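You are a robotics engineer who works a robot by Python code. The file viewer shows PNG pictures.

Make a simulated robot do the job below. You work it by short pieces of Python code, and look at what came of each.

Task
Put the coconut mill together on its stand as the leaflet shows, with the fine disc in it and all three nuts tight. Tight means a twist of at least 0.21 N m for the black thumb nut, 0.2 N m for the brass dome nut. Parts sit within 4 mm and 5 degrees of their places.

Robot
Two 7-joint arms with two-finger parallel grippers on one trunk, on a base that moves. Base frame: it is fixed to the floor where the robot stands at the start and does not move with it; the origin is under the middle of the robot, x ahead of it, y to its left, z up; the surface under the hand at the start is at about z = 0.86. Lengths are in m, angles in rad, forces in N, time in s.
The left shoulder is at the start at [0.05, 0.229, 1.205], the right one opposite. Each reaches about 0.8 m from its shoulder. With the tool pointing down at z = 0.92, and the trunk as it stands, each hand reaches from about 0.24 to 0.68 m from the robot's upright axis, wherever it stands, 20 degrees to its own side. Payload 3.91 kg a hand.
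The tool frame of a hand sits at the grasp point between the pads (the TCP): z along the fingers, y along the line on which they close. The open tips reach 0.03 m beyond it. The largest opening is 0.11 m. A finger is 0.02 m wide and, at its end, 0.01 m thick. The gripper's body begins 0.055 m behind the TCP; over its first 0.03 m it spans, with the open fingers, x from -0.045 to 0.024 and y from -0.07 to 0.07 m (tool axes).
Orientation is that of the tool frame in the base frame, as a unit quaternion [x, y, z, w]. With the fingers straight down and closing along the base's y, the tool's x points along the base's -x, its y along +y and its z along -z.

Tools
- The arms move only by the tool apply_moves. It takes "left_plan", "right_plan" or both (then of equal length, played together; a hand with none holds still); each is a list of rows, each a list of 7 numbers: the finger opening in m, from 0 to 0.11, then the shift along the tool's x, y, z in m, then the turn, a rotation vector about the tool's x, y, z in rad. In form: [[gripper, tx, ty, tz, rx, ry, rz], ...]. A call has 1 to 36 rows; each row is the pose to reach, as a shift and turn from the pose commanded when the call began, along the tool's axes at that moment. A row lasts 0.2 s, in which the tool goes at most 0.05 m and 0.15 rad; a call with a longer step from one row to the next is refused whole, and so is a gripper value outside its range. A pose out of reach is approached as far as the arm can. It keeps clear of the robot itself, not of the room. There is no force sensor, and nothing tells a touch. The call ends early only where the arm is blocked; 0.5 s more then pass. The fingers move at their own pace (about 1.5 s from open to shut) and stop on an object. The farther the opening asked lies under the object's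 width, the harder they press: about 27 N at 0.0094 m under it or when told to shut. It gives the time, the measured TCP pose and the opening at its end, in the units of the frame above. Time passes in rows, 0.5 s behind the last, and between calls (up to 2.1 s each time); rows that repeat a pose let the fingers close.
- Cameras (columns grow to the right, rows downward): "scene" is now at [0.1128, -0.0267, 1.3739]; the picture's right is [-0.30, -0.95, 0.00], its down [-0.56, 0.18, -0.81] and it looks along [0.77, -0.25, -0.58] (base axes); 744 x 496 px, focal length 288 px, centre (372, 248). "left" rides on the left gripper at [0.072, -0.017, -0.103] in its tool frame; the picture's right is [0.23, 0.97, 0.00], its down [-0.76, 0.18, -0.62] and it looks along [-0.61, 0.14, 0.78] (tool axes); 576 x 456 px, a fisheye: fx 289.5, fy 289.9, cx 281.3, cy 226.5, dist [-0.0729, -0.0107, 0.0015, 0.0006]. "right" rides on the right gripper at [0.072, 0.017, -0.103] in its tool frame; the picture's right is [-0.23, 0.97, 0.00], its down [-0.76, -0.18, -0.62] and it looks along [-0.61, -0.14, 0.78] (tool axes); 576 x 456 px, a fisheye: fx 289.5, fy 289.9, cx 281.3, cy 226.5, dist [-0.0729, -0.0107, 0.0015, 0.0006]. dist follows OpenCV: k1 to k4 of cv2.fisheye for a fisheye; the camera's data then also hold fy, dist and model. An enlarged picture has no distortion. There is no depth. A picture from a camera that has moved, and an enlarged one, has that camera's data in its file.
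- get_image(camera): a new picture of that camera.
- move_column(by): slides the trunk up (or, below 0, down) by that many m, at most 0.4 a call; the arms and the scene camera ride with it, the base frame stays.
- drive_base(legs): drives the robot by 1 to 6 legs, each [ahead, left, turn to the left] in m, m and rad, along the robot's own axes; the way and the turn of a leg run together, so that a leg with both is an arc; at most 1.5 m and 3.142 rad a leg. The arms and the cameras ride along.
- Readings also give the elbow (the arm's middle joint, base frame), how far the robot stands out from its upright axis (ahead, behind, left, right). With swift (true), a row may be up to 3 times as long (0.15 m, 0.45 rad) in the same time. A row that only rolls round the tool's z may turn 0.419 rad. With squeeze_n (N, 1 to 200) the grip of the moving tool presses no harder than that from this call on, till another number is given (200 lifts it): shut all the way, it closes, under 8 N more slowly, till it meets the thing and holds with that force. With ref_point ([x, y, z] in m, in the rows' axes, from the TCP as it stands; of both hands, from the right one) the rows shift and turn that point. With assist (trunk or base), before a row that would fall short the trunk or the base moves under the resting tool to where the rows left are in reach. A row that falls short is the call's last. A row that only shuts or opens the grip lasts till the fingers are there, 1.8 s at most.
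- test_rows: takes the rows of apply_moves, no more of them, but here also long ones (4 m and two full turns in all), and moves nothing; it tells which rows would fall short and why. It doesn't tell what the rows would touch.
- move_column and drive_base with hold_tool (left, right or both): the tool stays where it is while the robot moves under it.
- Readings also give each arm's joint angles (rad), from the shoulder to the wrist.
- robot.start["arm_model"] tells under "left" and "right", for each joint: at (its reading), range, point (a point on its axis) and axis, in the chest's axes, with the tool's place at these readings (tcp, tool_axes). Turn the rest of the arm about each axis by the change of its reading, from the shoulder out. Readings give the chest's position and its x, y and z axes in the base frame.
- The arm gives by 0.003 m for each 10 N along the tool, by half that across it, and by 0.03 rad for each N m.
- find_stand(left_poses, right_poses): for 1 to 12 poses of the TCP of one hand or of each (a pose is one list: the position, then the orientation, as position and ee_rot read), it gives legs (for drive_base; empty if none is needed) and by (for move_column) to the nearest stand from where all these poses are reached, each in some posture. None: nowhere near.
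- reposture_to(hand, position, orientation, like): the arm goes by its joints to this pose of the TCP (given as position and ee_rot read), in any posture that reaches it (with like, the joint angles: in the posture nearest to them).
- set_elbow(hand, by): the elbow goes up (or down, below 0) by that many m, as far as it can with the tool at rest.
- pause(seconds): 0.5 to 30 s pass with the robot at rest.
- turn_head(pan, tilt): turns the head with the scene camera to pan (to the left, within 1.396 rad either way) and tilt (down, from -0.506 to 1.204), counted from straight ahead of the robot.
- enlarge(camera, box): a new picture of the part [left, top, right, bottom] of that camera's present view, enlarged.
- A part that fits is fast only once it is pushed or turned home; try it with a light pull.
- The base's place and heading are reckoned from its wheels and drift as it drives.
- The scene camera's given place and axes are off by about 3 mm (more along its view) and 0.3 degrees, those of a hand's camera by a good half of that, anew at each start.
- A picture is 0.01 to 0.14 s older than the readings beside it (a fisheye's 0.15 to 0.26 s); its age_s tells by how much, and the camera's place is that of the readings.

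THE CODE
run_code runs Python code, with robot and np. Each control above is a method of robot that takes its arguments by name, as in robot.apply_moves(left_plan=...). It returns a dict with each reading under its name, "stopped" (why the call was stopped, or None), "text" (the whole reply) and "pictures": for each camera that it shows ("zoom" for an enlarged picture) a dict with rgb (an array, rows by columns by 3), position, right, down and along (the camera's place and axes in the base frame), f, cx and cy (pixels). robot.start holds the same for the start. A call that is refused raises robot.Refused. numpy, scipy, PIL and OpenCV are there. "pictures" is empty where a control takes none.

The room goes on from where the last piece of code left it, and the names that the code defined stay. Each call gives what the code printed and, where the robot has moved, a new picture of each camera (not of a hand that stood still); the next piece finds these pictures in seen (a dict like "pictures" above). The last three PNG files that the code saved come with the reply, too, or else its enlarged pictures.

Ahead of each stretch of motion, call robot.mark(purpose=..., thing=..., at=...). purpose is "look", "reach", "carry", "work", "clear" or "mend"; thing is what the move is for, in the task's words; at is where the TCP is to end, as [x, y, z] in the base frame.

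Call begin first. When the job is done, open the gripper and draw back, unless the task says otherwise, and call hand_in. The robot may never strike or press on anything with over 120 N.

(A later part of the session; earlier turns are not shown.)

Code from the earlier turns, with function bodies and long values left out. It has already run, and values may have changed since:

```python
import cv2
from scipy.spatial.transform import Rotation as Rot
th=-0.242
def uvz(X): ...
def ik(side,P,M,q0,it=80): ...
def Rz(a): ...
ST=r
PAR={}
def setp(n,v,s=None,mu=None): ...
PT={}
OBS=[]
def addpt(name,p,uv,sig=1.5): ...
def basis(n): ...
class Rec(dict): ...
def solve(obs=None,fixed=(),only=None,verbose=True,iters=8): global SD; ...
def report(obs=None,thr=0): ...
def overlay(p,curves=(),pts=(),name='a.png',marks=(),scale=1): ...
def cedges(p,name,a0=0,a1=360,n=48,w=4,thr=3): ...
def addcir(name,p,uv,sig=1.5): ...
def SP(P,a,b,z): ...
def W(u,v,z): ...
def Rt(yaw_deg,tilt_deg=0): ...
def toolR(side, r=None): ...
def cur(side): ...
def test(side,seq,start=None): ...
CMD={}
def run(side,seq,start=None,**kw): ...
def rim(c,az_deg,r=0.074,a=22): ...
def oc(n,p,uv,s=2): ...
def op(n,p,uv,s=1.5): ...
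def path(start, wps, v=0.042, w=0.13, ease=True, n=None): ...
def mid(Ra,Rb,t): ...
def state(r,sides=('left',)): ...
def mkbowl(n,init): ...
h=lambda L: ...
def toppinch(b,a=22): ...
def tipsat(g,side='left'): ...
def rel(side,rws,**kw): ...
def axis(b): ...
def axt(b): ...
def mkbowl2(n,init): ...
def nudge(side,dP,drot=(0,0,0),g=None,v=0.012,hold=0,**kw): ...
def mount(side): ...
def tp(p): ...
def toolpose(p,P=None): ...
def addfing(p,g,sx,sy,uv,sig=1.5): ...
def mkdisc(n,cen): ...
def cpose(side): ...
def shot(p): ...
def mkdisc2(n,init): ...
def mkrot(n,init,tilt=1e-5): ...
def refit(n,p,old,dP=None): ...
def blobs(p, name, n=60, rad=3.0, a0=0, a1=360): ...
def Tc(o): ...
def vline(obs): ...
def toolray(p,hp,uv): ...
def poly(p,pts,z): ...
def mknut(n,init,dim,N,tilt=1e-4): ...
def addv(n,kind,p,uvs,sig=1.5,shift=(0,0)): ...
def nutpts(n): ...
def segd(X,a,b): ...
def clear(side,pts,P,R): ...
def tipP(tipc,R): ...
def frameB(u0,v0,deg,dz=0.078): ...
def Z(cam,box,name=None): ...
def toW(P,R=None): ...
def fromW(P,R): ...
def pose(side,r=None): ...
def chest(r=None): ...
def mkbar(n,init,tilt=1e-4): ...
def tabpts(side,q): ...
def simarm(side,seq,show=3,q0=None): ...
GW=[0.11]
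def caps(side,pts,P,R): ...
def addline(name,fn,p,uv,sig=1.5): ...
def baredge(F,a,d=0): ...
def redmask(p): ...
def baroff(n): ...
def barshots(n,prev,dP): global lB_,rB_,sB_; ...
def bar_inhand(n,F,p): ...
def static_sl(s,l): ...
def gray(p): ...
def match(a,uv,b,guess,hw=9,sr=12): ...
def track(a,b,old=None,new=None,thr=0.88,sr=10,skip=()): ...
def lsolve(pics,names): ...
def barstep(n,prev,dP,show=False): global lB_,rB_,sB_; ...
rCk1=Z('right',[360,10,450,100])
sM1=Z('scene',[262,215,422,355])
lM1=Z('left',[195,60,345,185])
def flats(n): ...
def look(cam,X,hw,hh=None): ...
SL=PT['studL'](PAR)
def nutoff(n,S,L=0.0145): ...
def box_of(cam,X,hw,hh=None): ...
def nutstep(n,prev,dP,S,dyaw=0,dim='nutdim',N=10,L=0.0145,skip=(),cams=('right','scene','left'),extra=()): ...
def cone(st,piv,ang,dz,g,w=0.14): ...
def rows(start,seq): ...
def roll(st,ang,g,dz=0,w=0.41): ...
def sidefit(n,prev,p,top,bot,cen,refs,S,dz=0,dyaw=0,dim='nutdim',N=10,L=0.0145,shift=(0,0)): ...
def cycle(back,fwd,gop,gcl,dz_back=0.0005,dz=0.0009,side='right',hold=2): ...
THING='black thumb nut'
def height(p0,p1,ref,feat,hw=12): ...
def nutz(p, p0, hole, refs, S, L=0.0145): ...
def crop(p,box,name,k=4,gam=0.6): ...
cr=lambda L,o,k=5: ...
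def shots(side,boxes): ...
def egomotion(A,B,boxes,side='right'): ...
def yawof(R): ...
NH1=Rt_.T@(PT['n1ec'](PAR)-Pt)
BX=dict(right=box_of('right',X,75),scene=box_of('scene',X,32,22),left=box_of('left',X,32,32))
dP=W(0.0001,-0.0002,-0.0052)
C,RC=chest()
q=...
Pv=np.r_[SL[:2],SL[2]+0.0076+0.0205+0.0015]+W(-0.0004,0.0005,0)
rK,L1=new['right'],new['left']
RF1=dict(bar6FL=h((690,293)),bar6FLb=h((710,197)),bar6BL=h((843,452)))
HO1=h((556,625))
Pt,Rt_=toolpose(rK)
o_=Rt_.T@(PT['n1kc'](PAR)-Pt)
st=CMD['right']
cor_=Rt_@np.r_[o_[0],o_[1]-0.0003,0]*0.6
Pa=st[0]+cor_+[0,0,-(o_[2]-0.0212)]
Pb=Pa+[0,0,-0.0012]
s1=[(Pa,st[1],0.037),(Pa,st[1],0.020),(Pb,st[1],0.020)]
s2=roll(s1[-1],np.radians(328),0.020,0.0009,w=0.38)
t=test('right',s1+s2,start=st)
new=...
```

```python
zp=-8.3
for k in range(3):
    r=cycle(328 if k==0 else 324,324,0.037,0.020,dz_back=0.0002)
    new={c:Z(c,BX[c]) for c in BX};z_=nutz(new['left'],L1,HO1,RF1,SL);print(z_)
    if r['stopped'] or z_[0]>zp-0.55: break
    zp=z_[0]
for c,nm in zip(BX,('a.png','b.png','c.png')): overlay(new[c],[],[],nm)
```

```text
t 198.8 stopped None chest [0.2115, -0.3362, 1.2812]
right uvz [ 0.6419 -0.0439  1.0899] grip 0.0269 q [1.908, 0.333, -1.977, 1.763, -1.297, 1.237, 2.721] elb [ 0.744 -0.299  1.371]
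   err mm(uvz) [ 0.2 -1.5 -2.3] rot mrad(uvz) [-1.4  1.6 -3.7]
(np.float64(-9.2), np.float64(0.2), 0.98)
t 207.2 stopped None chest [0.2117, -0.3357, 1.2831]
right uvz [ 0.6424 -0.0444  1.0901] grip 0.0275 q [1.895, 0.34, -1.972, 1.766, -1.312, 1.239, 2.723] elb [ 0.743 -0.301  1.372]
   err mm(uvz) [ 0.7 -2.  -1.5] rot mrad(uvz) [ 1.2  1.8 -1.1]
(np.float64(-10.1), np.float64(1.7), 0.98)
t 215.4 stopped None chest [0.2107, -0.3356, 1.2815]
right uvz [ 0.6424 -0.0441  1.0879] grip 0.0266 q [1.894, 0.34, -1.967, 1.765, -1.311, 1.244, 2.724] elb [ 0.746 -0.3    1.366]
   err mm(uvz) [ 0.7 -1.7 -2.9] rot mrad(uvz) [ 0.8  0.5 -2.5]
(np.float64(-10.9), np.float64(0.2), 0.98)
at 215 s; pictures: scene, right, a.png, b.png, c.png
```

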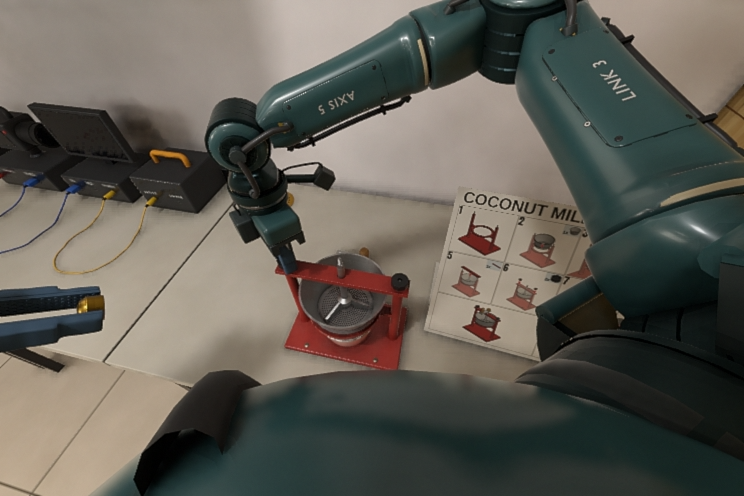

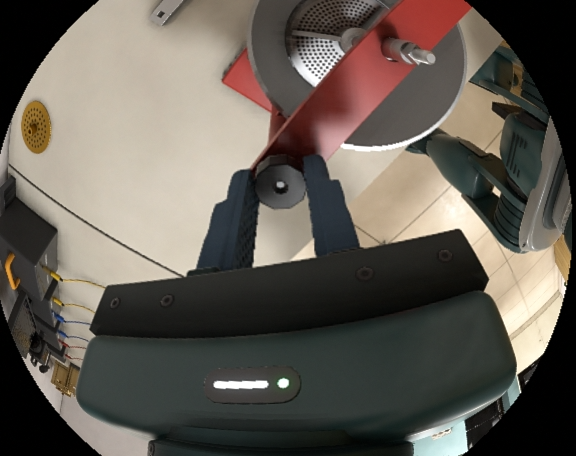

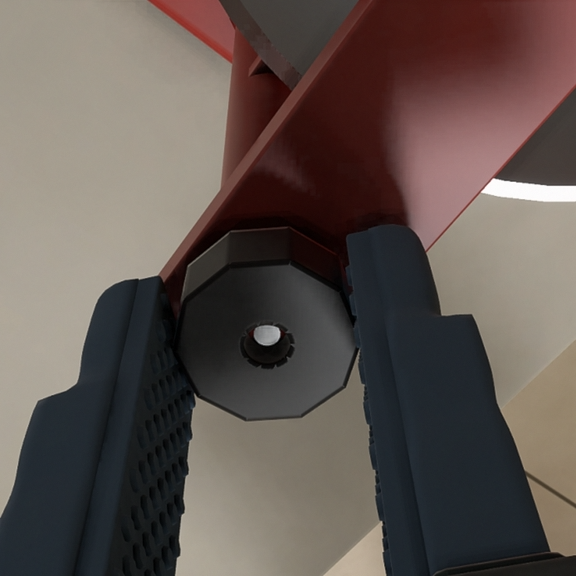

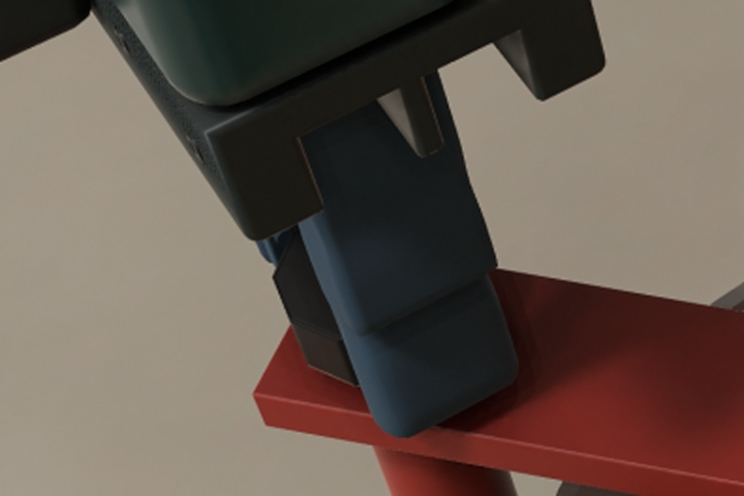

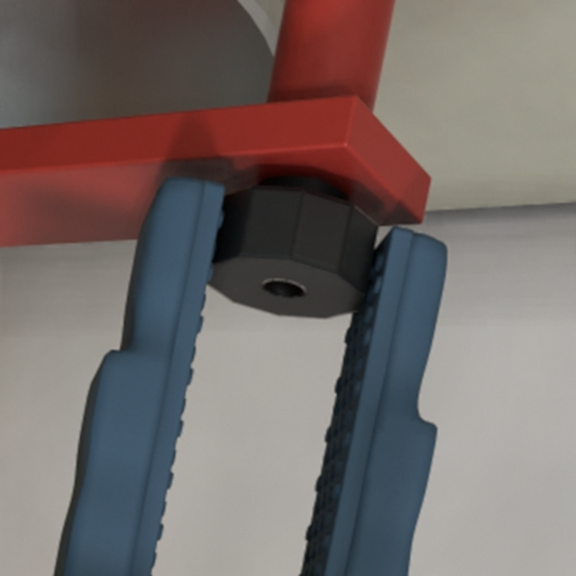

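```python
def lag(side='right'):
    P_,R_=pose(side);return Rot.from_matrix(R_@CMD[side][1].T).as_rotvec()[2]
def nutang(p,cen,rad=(62,95),N=10):
    g=cv2.GaussianBlur(gray(p),(0,0),1);a=np.linspace(0,2*np.pi,360,endpoint=False);rr=np.arange(*rad)
    return cv2.remap(g,(cen[0]+np.outer(np.cos(a),rr)).astype(np.float32),(cen[1]+np.outer(np.sin(a),rr)).astype(np.float32),cv2.INTER_LINEAR)
st=CMD['right'];s=[(st[0],st[1],0.037)];s+=roll(s[-1],-np.radians(324),0.037,0,w=0.385)
s=[(P+W(-0.0003,0.0006,0)*min(1,i/3),R,g) for i,(P,R,g) in enumerate(s)] if False else s
Pq=s[-1][0]+W(-0.0003,0.0006,0);s+=[(Pq,s[-1][1],0.037),(Pq,s[-1][1],0.018)];s+=roll(s[-1],np.radians(108),0.018,0.0003,w=0.3);s+=s[-1:]
robot.mark(purpose='work',thing=THING,at=list(map(float,fromW(*s[-1][:2])[0])))
r=run('right',s,start=st);print('lag',lag())
new={c:Z(c,BX[c]) for c in BX};print(nutz(new['left'],L1,HO1,RF1,SL))
for c,nm in zip(BX,('a.png','b.png','c.png')): overlay(new[c],[],[],nm)
```

```text
t 221.9 stopped None chest [0.2113, -0.3358, 1.2836]
right uvz [ 0.6425 -0.0435  1.0889] grip 0.0255 q [1.714, 0.386, -1.758, 1.758, -1.461, 1.421, -1.014] elb [ 0.754 -0.301  1.321]
   err mm(uvz) [ 1.1 -1.7 -1.6] rot mrad(uvz) [-4.   0.2 -1.6]
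lag -0.0016160707962118307
Traceback (most recent call last):
  File "code149", line 11, in <module>
    new={c:Z(c,BX[c]) for c in BX};print(nutz(new['left'],L1,HO1,RF1,SL))
                                         ~~~~^^^^^^^^^^^^^^^^^^^^^^^^^^^
  File "code130", line 6, in nutz
    zs=np.linspace(-0.016,0,161);e=[np.linalg.norm(proj(q,S+[0,0,z+L])+off-m) for z in zs];i=np.argmin(e)
                                                   ~~~~~~~~~~~~~~~~~~~~~~~^~
TypeError: unsupported operand type(s) for -: 'float' and 'NoneType'
at 222 s; pictures: scene, right, 493_zoom.png, 494_zoom.png, 495_zoom.png
```

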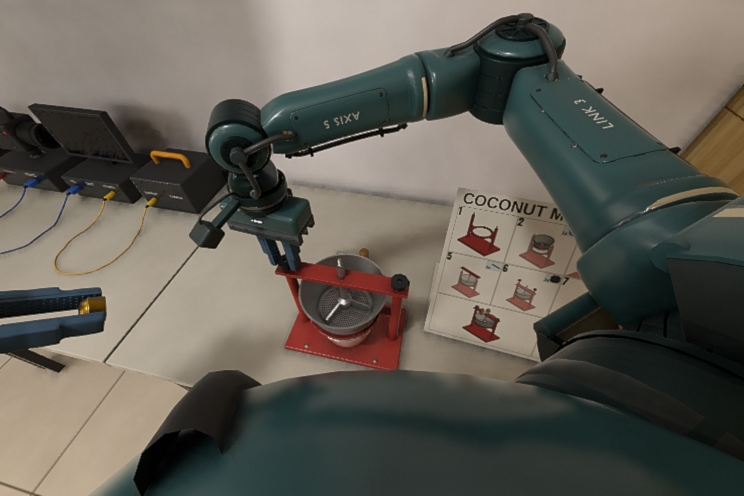

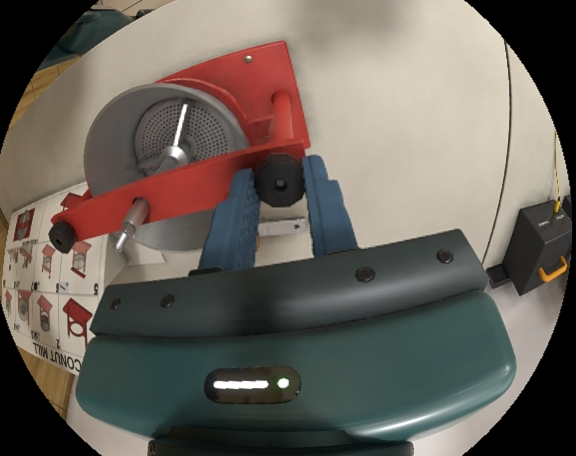

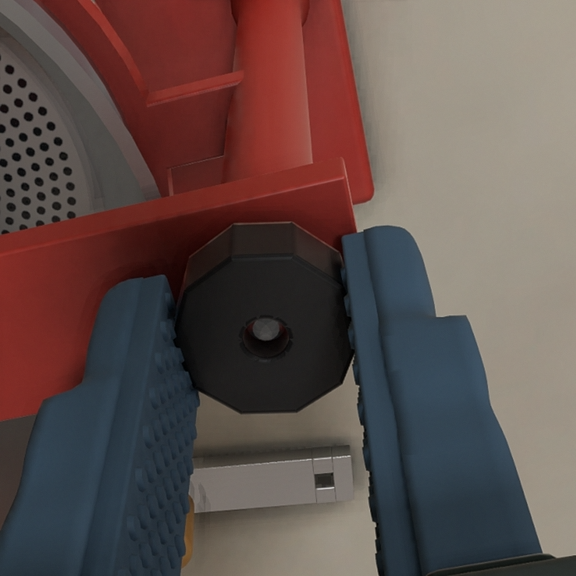

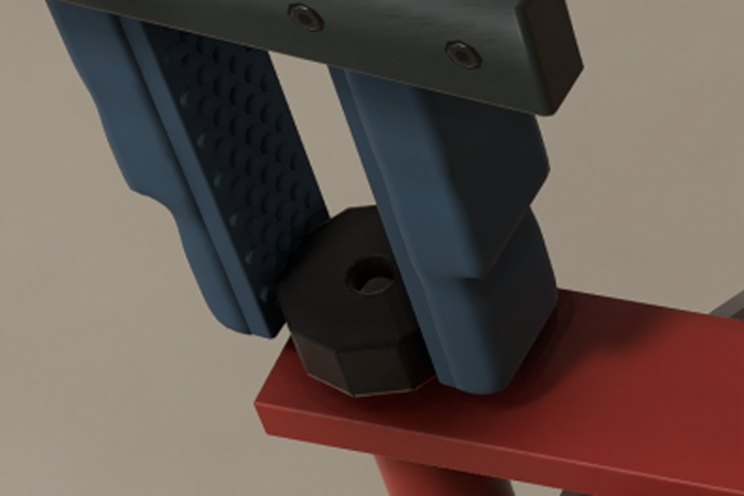

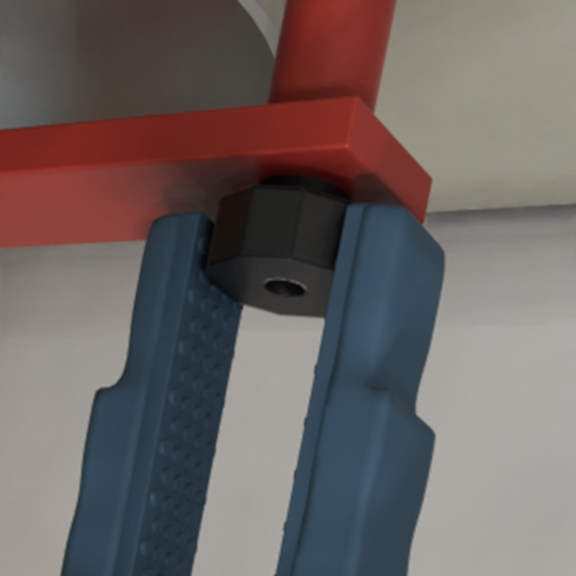

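```python
RF1b=dict(bar6FL=RF1['bar6FL'],bar6FLb=RF1['bar6FLb']);g0=ST['right_gripper'] if 'right_gripper' in ST else None
print([k for k in ST if k.startswith('right')])
tot=108
while tot<320:
    st=CMD['right'];s=roll(st,np.radians(36),0.018,0.0001,w=0.25)
    r=run('right',s,start=st);tot+=36;lg=lag();print(tot,'lag',round(lg,4))
    if lg>0.004 or r['stopped']: break
new={c:Z(c,BX[c]) for c in BX}
for c,nm in zip(BX,('a.png','b.png','c.png')): overlay(new[c],[],[],nm)
```

```text
['right_position', 'right_ee_rot', 'right_gripper_width', 'right_joint angles', 'right_elbow', "right joints allow a turn about the tool's z of"]
t 223.0 stopped None chest [0.2116, -0.3358, 1.2804]
right uvz [ 0.6431 -0.0428  1.0889] grip 0.0255 q [1.747, 0.382, -1.789, 1.759, -1.433, 1.396, -0.393] elb [ 0.758 -0.306  1.331]
   err mm(uvz) [ 1.7 -1.1 -1.5] rot mrad(uvz) [-6.6  0.1 -0.2]
144 lag -0.0002
t 224.2 stopped None chest [0.212, -0.3357, 1.2804]
right uvz [ 0.6422 -0.0428  1.0893] grip 0.0257 q [1.761, 0.375, -1.805, 1.759, -1.422, 1.384, 0.223] elb [ 0.756 -0.303  1.334]
   err mm(uvz) [ 0.8 -1.  -1.1] rot mrad(uvz) [-8.4  0.8 11.6]
180 lag 0.0116
at 224 s; pictures: scene, right, a.png, b.png, c.png
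```

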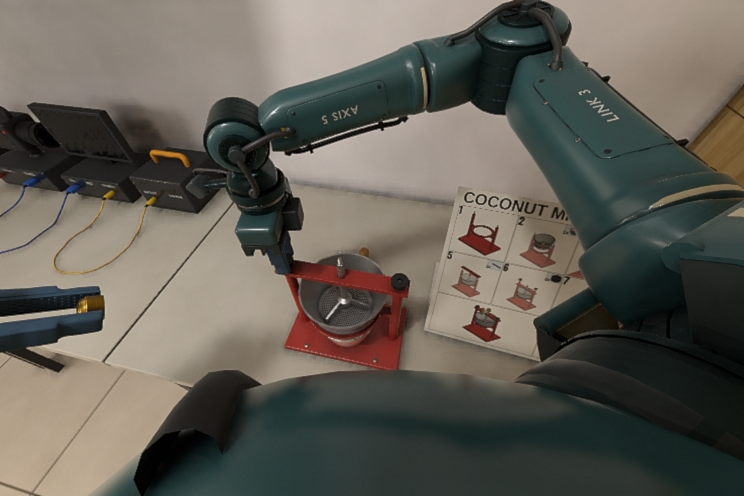

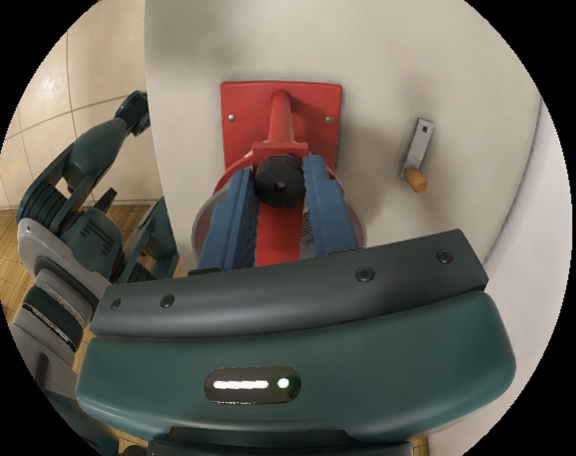

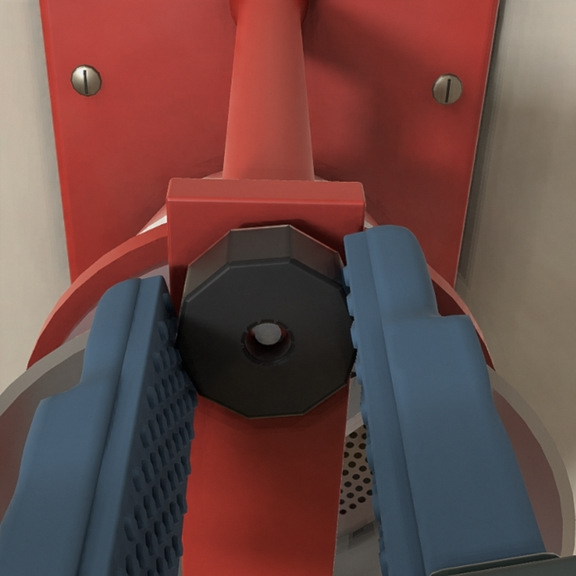

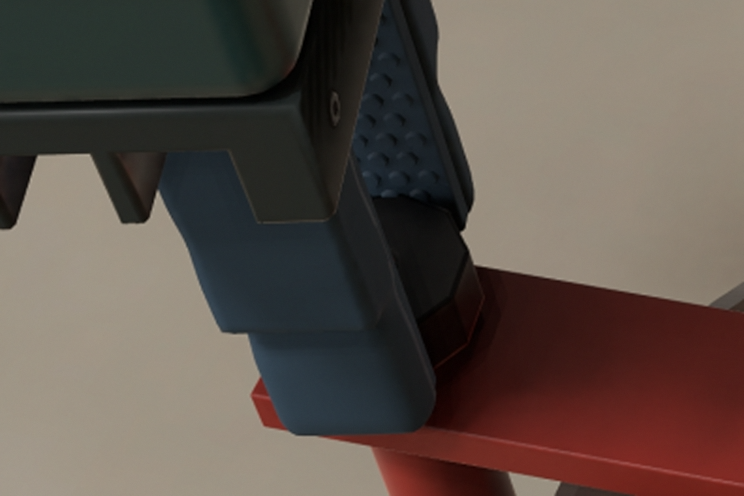

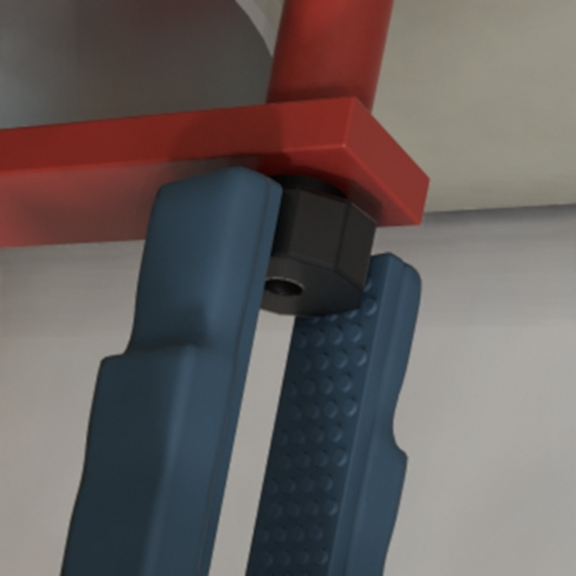

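```python
st=CMD['right'];s=[(st[0],st[1]@Rz(np.radians(a)),0.018) for a in(3,6,6)]
r=run('right',s,start=st);print('lag',lag())
EB=[([215,75,275,135],0.865),([295,85,355,145],0.865),([385,110,465,200],0.87),([90,80,160,150],0.2),([245,120,315,160],1.05)]
A_=shots('right',EB);rTight=Z('right',BX['right'],'a.png')
rCk2=Z('right',[375,105,465,200],'b.png')
robot.mark(purpose='clear',thing='black thumb nut',at=list(map(float,fromW(st[0]+[0,0,0.045],st[1])[0])))
r=rel('right',[[0.042,0,0,0,0,0,0]]*2)
B_=shots('right',EB);x=egomotion(A_,B_,EB);print('twist N m',-x[5]/0.03)
rCk2=Z('right',[375,105,465,200],'b.png');lT=Z('left',BX['left'],'c.png')
```

```text
t 224.8 stopped None chest [0.2102, -0.3355, 1.2804]
right uvz [ 0.6425 -0.0421  1.0888] grip 0.0266 q [1.778, 0.374, -1.824, 1.758, -1.407, 1.368, 0.323] elb [ 0.756 -0.302  1.337]
   err mm(uvz) [ 1.1 -0.3 -1.6] rot mrad(uvz) [-6.9 -0.2 12.2]
lag 0.012164824552469262
t 225.6 stopped None chest [0.2107, -0.3355, 1.2805]
right uvz [ 0.6424 -0.0428  1.0878] grip 0.0426 q [1.778, 0.374, -1.826, 1.758, -1.408, 1.367, 0.333] elb [ 0.756 -0.302  1.337]
   err mm(uvz) [ 1.1 -1.  -2.6] rot mrad(uvz) [-5.2  2.   1. ]
n 50 shift mm [-0.35 -0.14 -2.31] turn mrad [ -8.98  -6.45 -50.34] sd [0.12 0.2  0.41 0.62 0.8  0.68] res 1.14
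twist N m 1.678030719571371
at 226 s; pictures: scene, right, a.png, b.png, c.png
```

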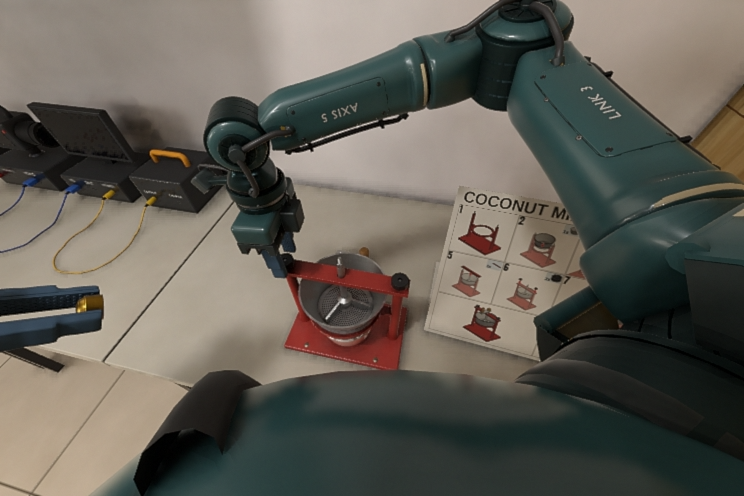

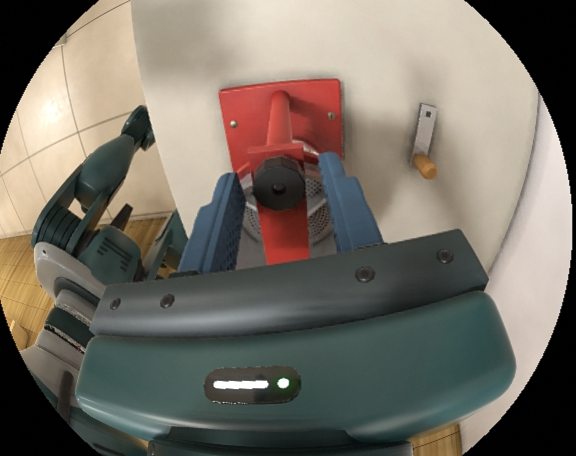

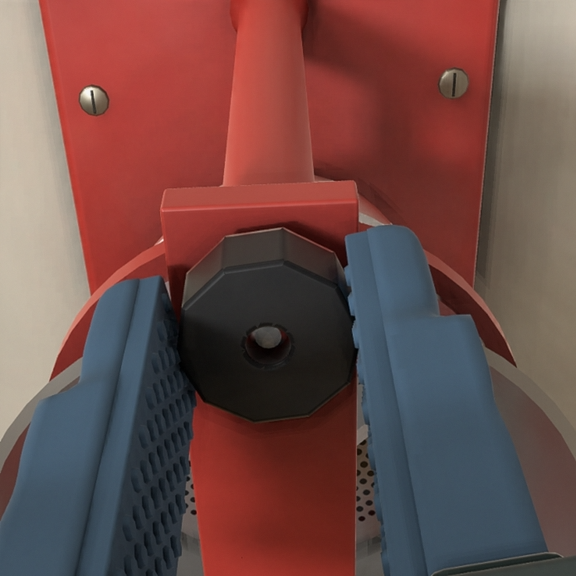

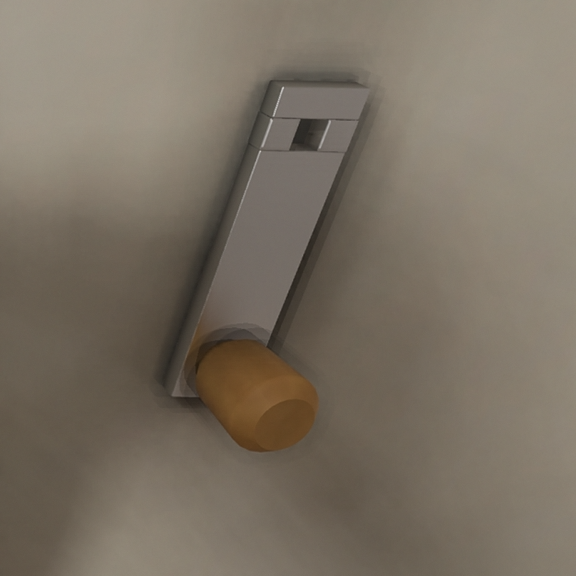

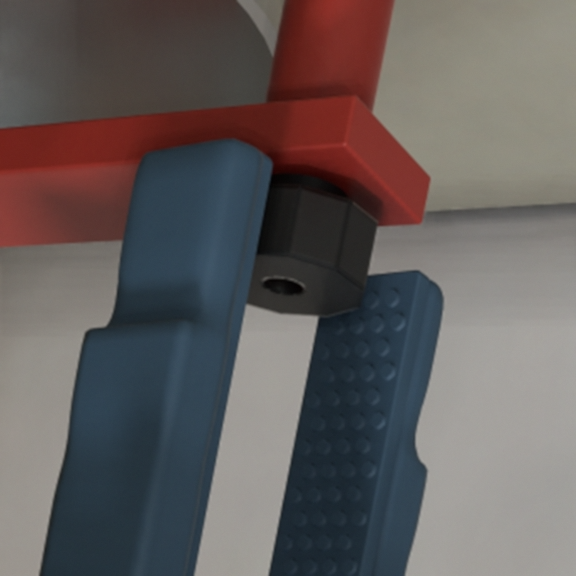

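```python
overlay(rCk2,[],[],'a.png',scale=2);overlay(rCk1,[],[],'b.png',scale=2)
sLf=Z('scene',[430,225,600,365],'c.png')
```

```text
at 226 s; pictures: a.png, b.png, c.png
```

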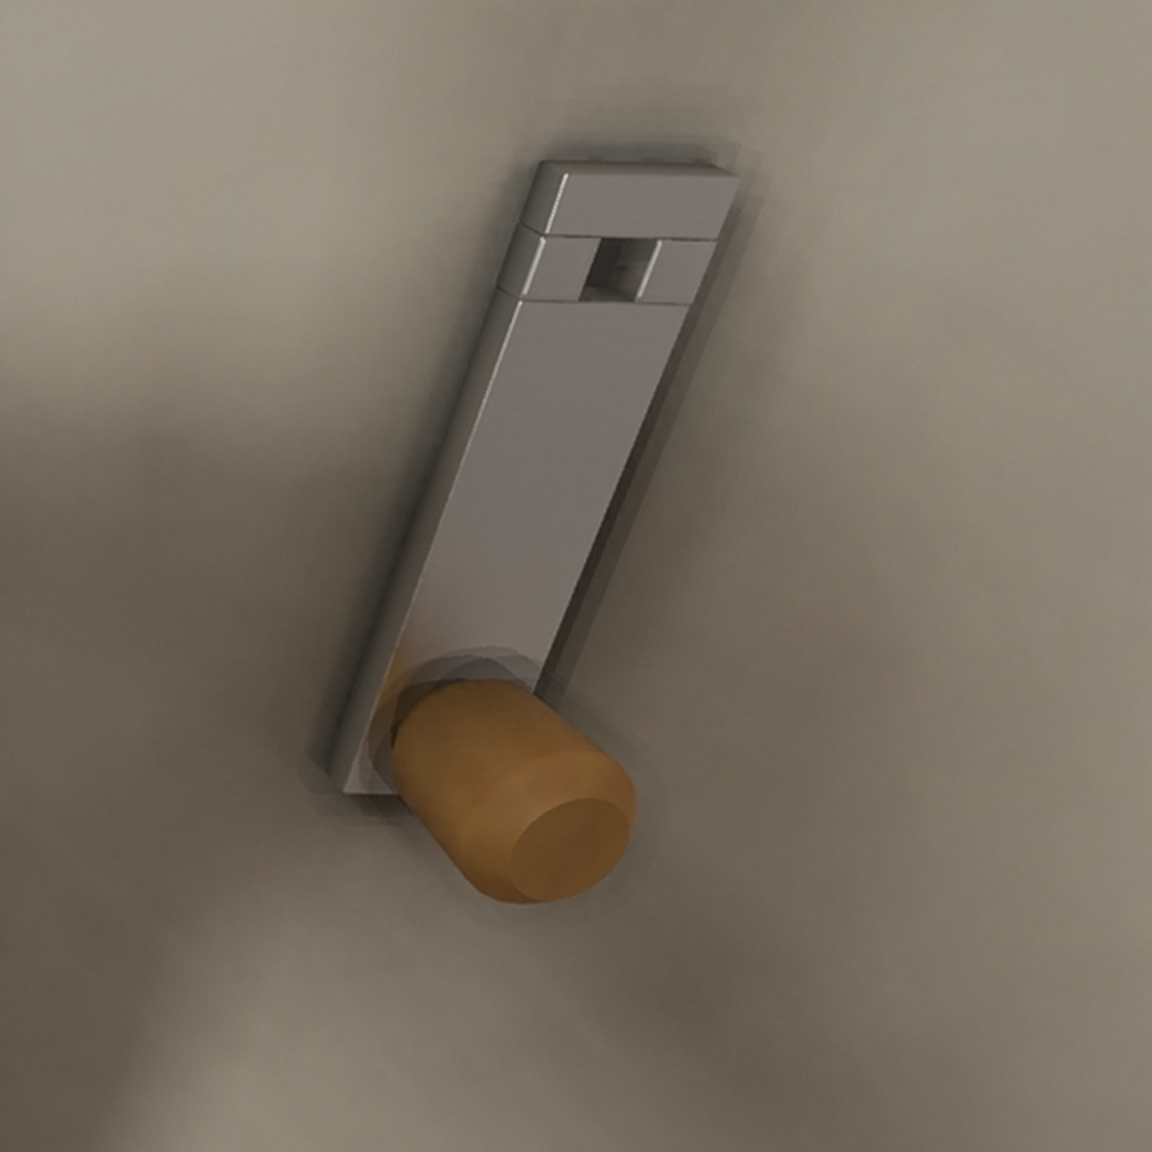

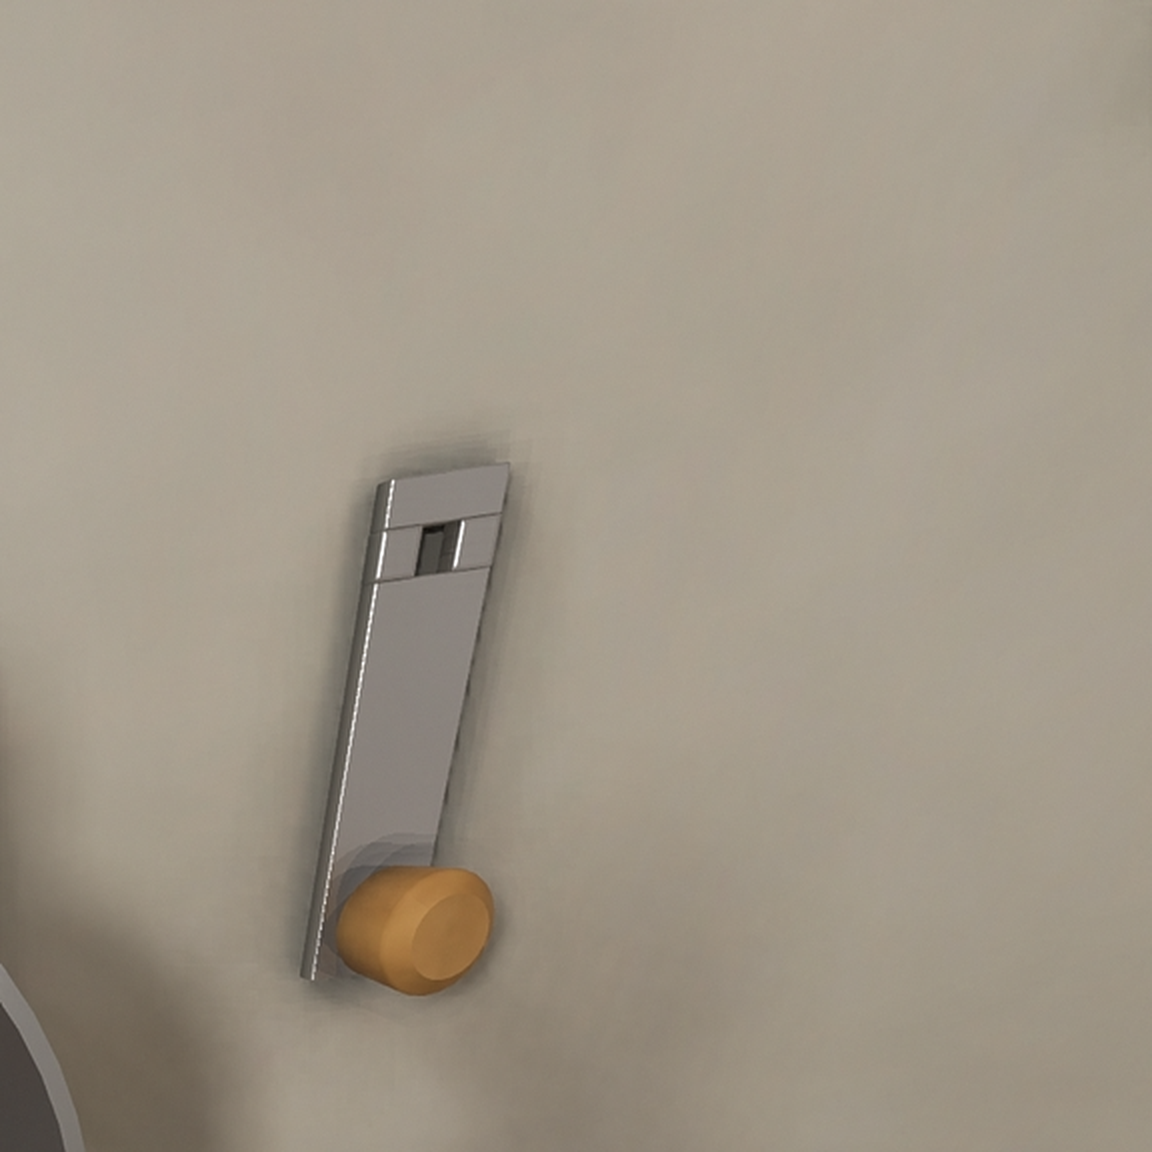

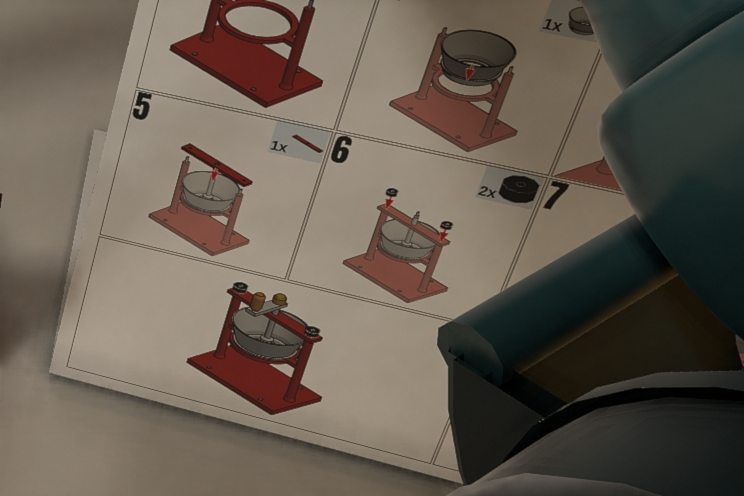

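```python
setp('ckdim',[0.011,0.012,0.075,0.006,0.0036,0.062,0.035,0.009],0.01)  # half width, short end, long end, thickness, half hole, knob distance, knob height, knob radius
def mkck(n,init,tilt=1e-4):
    setp(n,init,np.array([1,1,1,tilt,tilt,10.]))
    def F(P,a,b,d):
        q=P[n];e1,e2,e3=basis(axt(q));c,s=np.cos(q[5]),np.sin(q[5]);return q[:3]+(c*a-s*b)*e1+(s*a+c*b)*e2-d*e3
    D=lambda P:P['ckdim']
    PT[n+'c']=lambda P:F(P,0,0,0);PT[n+'cb']=lambda P:F(P,0,0,D(P)[3]);PT[n+'k']=lambda P:F(P,D(P)[5],0,-D(P)[6])
    for k,b in dict(l=1,r=-1).items():
        for suf,t in(('',0),('b',1)):
            PT[n+'s'+k+suf]=lambda P,b=b,t=t:F(P,-D(P)[1],b*D(P)[0],t*D(P)[3]);PT[n+'e'+k+suf]=lambda P,b=b,t=t:F(P,D(P)[2],b*D(P)[0],t*D(P)[3])
        PT[n+'hs'+k]=lambda P,b=b:F(P,-D(P)[4],b*D(P)[4],0);PT[n+'he'+k]=lambda P,b=b:F(P,D(P)[4],b*D(P)[4],0)
    return F
def ckpts(n): return [n+k for k in('sl','sr','slb','srb','el','er','elb','erb','hsl','hsr','hel','her','k')]
mkck('ck0',np.r_[W(0.83,-0.066,0.867),0,0,np.radians(-90)+th])
# knob toward -v: its left side is +u
for k,uv in dict(sr=(567,173),sl=(739,177),er=(344,792),srb=(541,161),hsr=(601,238),hsl=(661,239),hel=(637,301),her=(579,300),k=(570,849)).items(): addpt('ck0'+k,rCk2,h(uv))
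for k,uv in dict(sr=(393,480),sl=(510,463),er=(313,979),srb=(378,485),erb=(301,975),hsr=(422,526),hsl=(464,520),hel=(457,570),her=(414,576),k=(451,935)).items(): addpt('ck0'+k,rCk1,h(uv))
addpt('ck0k',sM1,h((902,245)));addpt('ck0k',lM1,h((1037,254)))
ob=[o for o in OBS if any(o[2] is q for q in(rCk1,rCk2,sM1,lM1))]
solve(ob,only=lambda n:n in('ck0','ckdim',shot(rCk1),shot(rCk2),shot(sM1),shot(lM1)));report(ob,1.5)
print(uvz(PAR['ck0'][:3]),np.degrees(PAR['ck0'][5]-th),uvz(PT['ck0k'](PAR)))
print(PAR['rdim'],np.degrees(PAR['r3'][5]-th))
```

```text
cost 8.2
ckdim [0.0118 0.0118 0.0783 0.0078 0.004  0.0664 0.0421 0.009 ] +- [ 0.2  0.2  0.5  0.8  0.1  0.5  0.9 10. ]
ck0 [ 0.7901 -0.2622  0.8667 -0.     -0.     -1.9386] +- [1.1 0.7 1.6 0.1 0.1 4.8]
[ 0.8299 -0.0652  0.8667] -97.20813427709174 [ 0.8215 -0.131   0.9088]
[0.0131 0.1114 0.0468 0.1256 0.012  0.0032] -89.79379781268202
at 226 s; pictures: none, as the robot has not moved
```

```python
Fck=mkck('ck0',PAR['ck0'].copy());azk=np.degrees(PAR['ck0'][5]-th)
Rg=Rt(azk,0);Pg=Fck(PAR,0.016,0,0.0055)+[0,0,0.03];print(uvz(Pg))
st=CMD['right'];GW[0]=0.042;pre=Pg+[0,0,0.05]
seq=path(st,[(st[0]+[0,0,0.035],st[1],0.042,0.03),(W(0.72,-0.05,1.135),mid(st[1],Rg,0.4),0.042),(W(0.815,-0.075,1.04),Rg,0.042),(pre,Rg,0.042),(Pg,Rg,0.042,0.015)])
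q=simarm('right',seq,show=1);t=test('right',seq,start=st)
RT3=PT['r3t'](PAR);Rp=Rt(-180,0);Pp=RT3+[0,0,0.008+0.01]+W(-0.016,0,0.0245)
s2=path((Pg,Rg,0.017),[(Pg+[0,0,0.06],Rg,0.017),(W(0.79,-0.09,1.10),mid(Rg,Rp,0.3),0.017),(W(0.70,-0.12,1.165),mid(Rg,Rp,0.8),0.017),(Pp,Rp,0.017)]);print();q=simarm('right',s2,show=2,q0=q)
```

```text
[ 0.8278 -0.0811  0.8912]
0 [ 0.641 -0.042  1.109] [ 1.81  0.38 -1.8   1.76 -1.37  1.4   0.33] elb [ 0.75 -0.32  1.35] upper 0.175 f-1 0.024 0.287 
1 [ 0.645 -0.042  1.128] [ 1.84  0.39 -1.78  1.75 -1.34  1.43  0.33] elb [ 0.75 -0.32  1.36] upper 0.184 f-1 0.036 0.288 
2 [ 0.689 -0.046  1.134] [ 1.84  0.44 -1.79  1.67 -1.33  1.45  0.24] elb [ 0.76 -0.34  1.35] upper 0.18 f-1 0.039 0.282 
3 [ 0.731 -0.052  1.133] [ 1.83  0.49 -1.8   1.58 -1.34  1.47  0.16] elb [ 0.76 -0.35  1.35] upper 0.174 f-1 0.065 0.277 
4 [ 0.766 -0.06   1.113] [ 1.79  0.52 -1.83  1.52 -1.37  1.44  0.11] elb [ 0.77 -0.36  1.34] upper 0.161 f-1 0.077 0.244 
5 [ 0.797 -0.069  1.078] [ 1.73  0.55 -1.86  1.45 -1.41  1.39  0.06] elb [ 0.77 -0.36  1.32] upper 0.143 f-1 0.068 0.214 
6 [ 0.815 -0.075  1.041] [ 1.67  0.55 -1.89  1.39 -1.44  1.33  0.05] elb [ 0.77 -0.36  1.3 ] fore 0.12 f-1 0.071 0.196 
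7 [ 0.822 -0.078  1.   ] [ 1.59  0.54 -1.91  1.34 -1.47  1.26  0.02] elb [ 0.77 -0.36  1.28] fore 0.094 body 0.06 0.188 
8 [ 0.827 -0.081  0.956] [ 1.51  0.52 -1.93  1.28 -1.5   1.18 -0.01] elb [ 0.77 -0.35  1.26] fore 0.068 body 0.039 0.183 
9 [ 0.828 -0.081  0.93 ] [ 1.47  0.49 -1.94  1.23 -1.52  1.14 -0.02] elb [ 0.77 -0.35  1.24] fore 0.055 body 0.035 0.183 
10 [ 0.828 -0.081  0.911] [ 1.43  0.47 -1.95  1.19 -1.52  1.11 -0.03] elb [ 0.77 -0.34  1.23] fore 0.047 body 0.038 0.183 
11 [ 0.828 -0.081  0.896] [ 1.4   0.46 -1.95  1.15 -1.53  1.09 -0.04] elb [ 0.76 -0.34  1.22] fore 0.041 body 0.043 0.183 
12 [ 0.828 -0.081  0.892] [ 1.39  0.45 -1.95  1.14 -1.53  1.08 -0.05] elb [ 0.76 -0.34  1.22] fore 0.04 body 0.045 0.183 
13 [ 0.828 -0.081  0.891] [ 1.39  0.45 -1.95  1.14 -1.53  1.08 -0.05] elb [ 0.76 -0.34  1.22] fore 0.039 body 0.045 0.183 
14 rows: every row is in reach

0 [ 0.828 -0.081  0.911] [ 1.43  0.48 -1.95  1.19 -1.52  1.11 -0.03] elb [ 0.77 -0.34  1.23] fore 0.047 body 0.038 0.183 
2 [ 0.824 -0.082  0.995] [ 1.59  0.55 -1.92  1.35 -1.48  1.25  0.13] elb [ 0.77 -0.36  1.28] fore 0.09 body 0.06 0.188 
4 [ 0.801 -0.087  1.079] [ 1.75  0.6  -1.88  1.51 -1.41  1.38  0.44] elb [ 0.77 -0.38  1.32] fore 0.143 f-1 0.07 0.215 
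6 [ 0.776 -0.094  1.121] [ 1.84  0.63 -1.86  1.61 -1.36  1.44  0.76] elb [ 0.77 -0.39  1.35] body 0.162 f-1 0.086 0.227 
8 [ 0.748 -0.105  1.149] [ 1.92  0.65 -1.85  1.72 -1.31  1.47  1.09] elb [ 0.77 -0.4   1.36] body 0.164 f-1 0.098 0.245 
10 [ 0.713 -0.116  1.164] [ 1.98  0.67 -1.84  1.85 -1.27  1.48  1.44] elb [ 0.76 -0.41  1.38] body 0.174 f-1 0.08 0.275 
12 [ 0.66  -0.13   1.153] [ 2.01  0.65 -1.86  2.03 -1.26  1.41  1.87] elb [ 0.76 -0.41  1.38] f1 0.192 f1 0.035 0.279 
14 [ 0.625 -0.137  1.137] [ 2.01  0.62 -1.88  2.13 -1.29  1.35  2.11] elb [ 0.76 -0.4   1.39] cam 0.2 f1 0.026 0.28
at 226 s; pictures: scene
```

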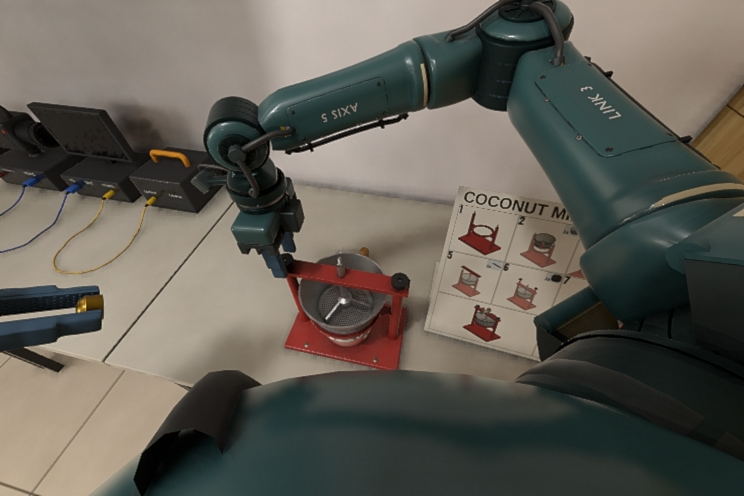

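```python
seq=path(st,[(st[0]+[0,0,0.035],st[1],0.042,0.03),(W(0.72,-0.05,1.135),mid(st[1],Rg,0.4),0.042),(W(0.815,-0.075,1.04),Rg,0.042),(pre,Rg,0.042)])
robot.mark(purpose='reach',thing='crank',at=list(map(float,fromW(Pg,Rg)[0])))
r=run('right',seq+seq[-1:]*2,start=st)
rCk3=look('right',Fck(PAR,0.02,0,0),85);overlay(rCk3,[],ckpts('ck0'),'a.png',scale=2)
sRo=look('scene',RT3-[0,0,0.01],16,11);lRo=look('left',RT3-[0,0,0.01],20)
RP=['r3t']+['r3s%d'%k for k in range(4)];overlay(sRo,[],RP,'b.png');overlay(lRo,[],RP,'c.png',scale=2)
sM3=Z('scene',[262,215,422,355]);lM3=Z('left',[195,60,345,185])
```

```text
t 228.3 stopped None chest [0.2111, -0.3346, 1.279]
right uvz [ 0.8305 -0.0819  0.9398] grip 0.0426 q [1.477, 0.504, -1.927, 1.241, -1.52, 1.168, -0.023] elb [ 0.774 -0.339  1.249]
   err mm(uvz) [ 2.7 -0.8 -1.4] rot mrad(uvz) [-2.7 -1.9  4.4]
at 228 s; pictures: scene, right, a.png, b.png, c.png
```

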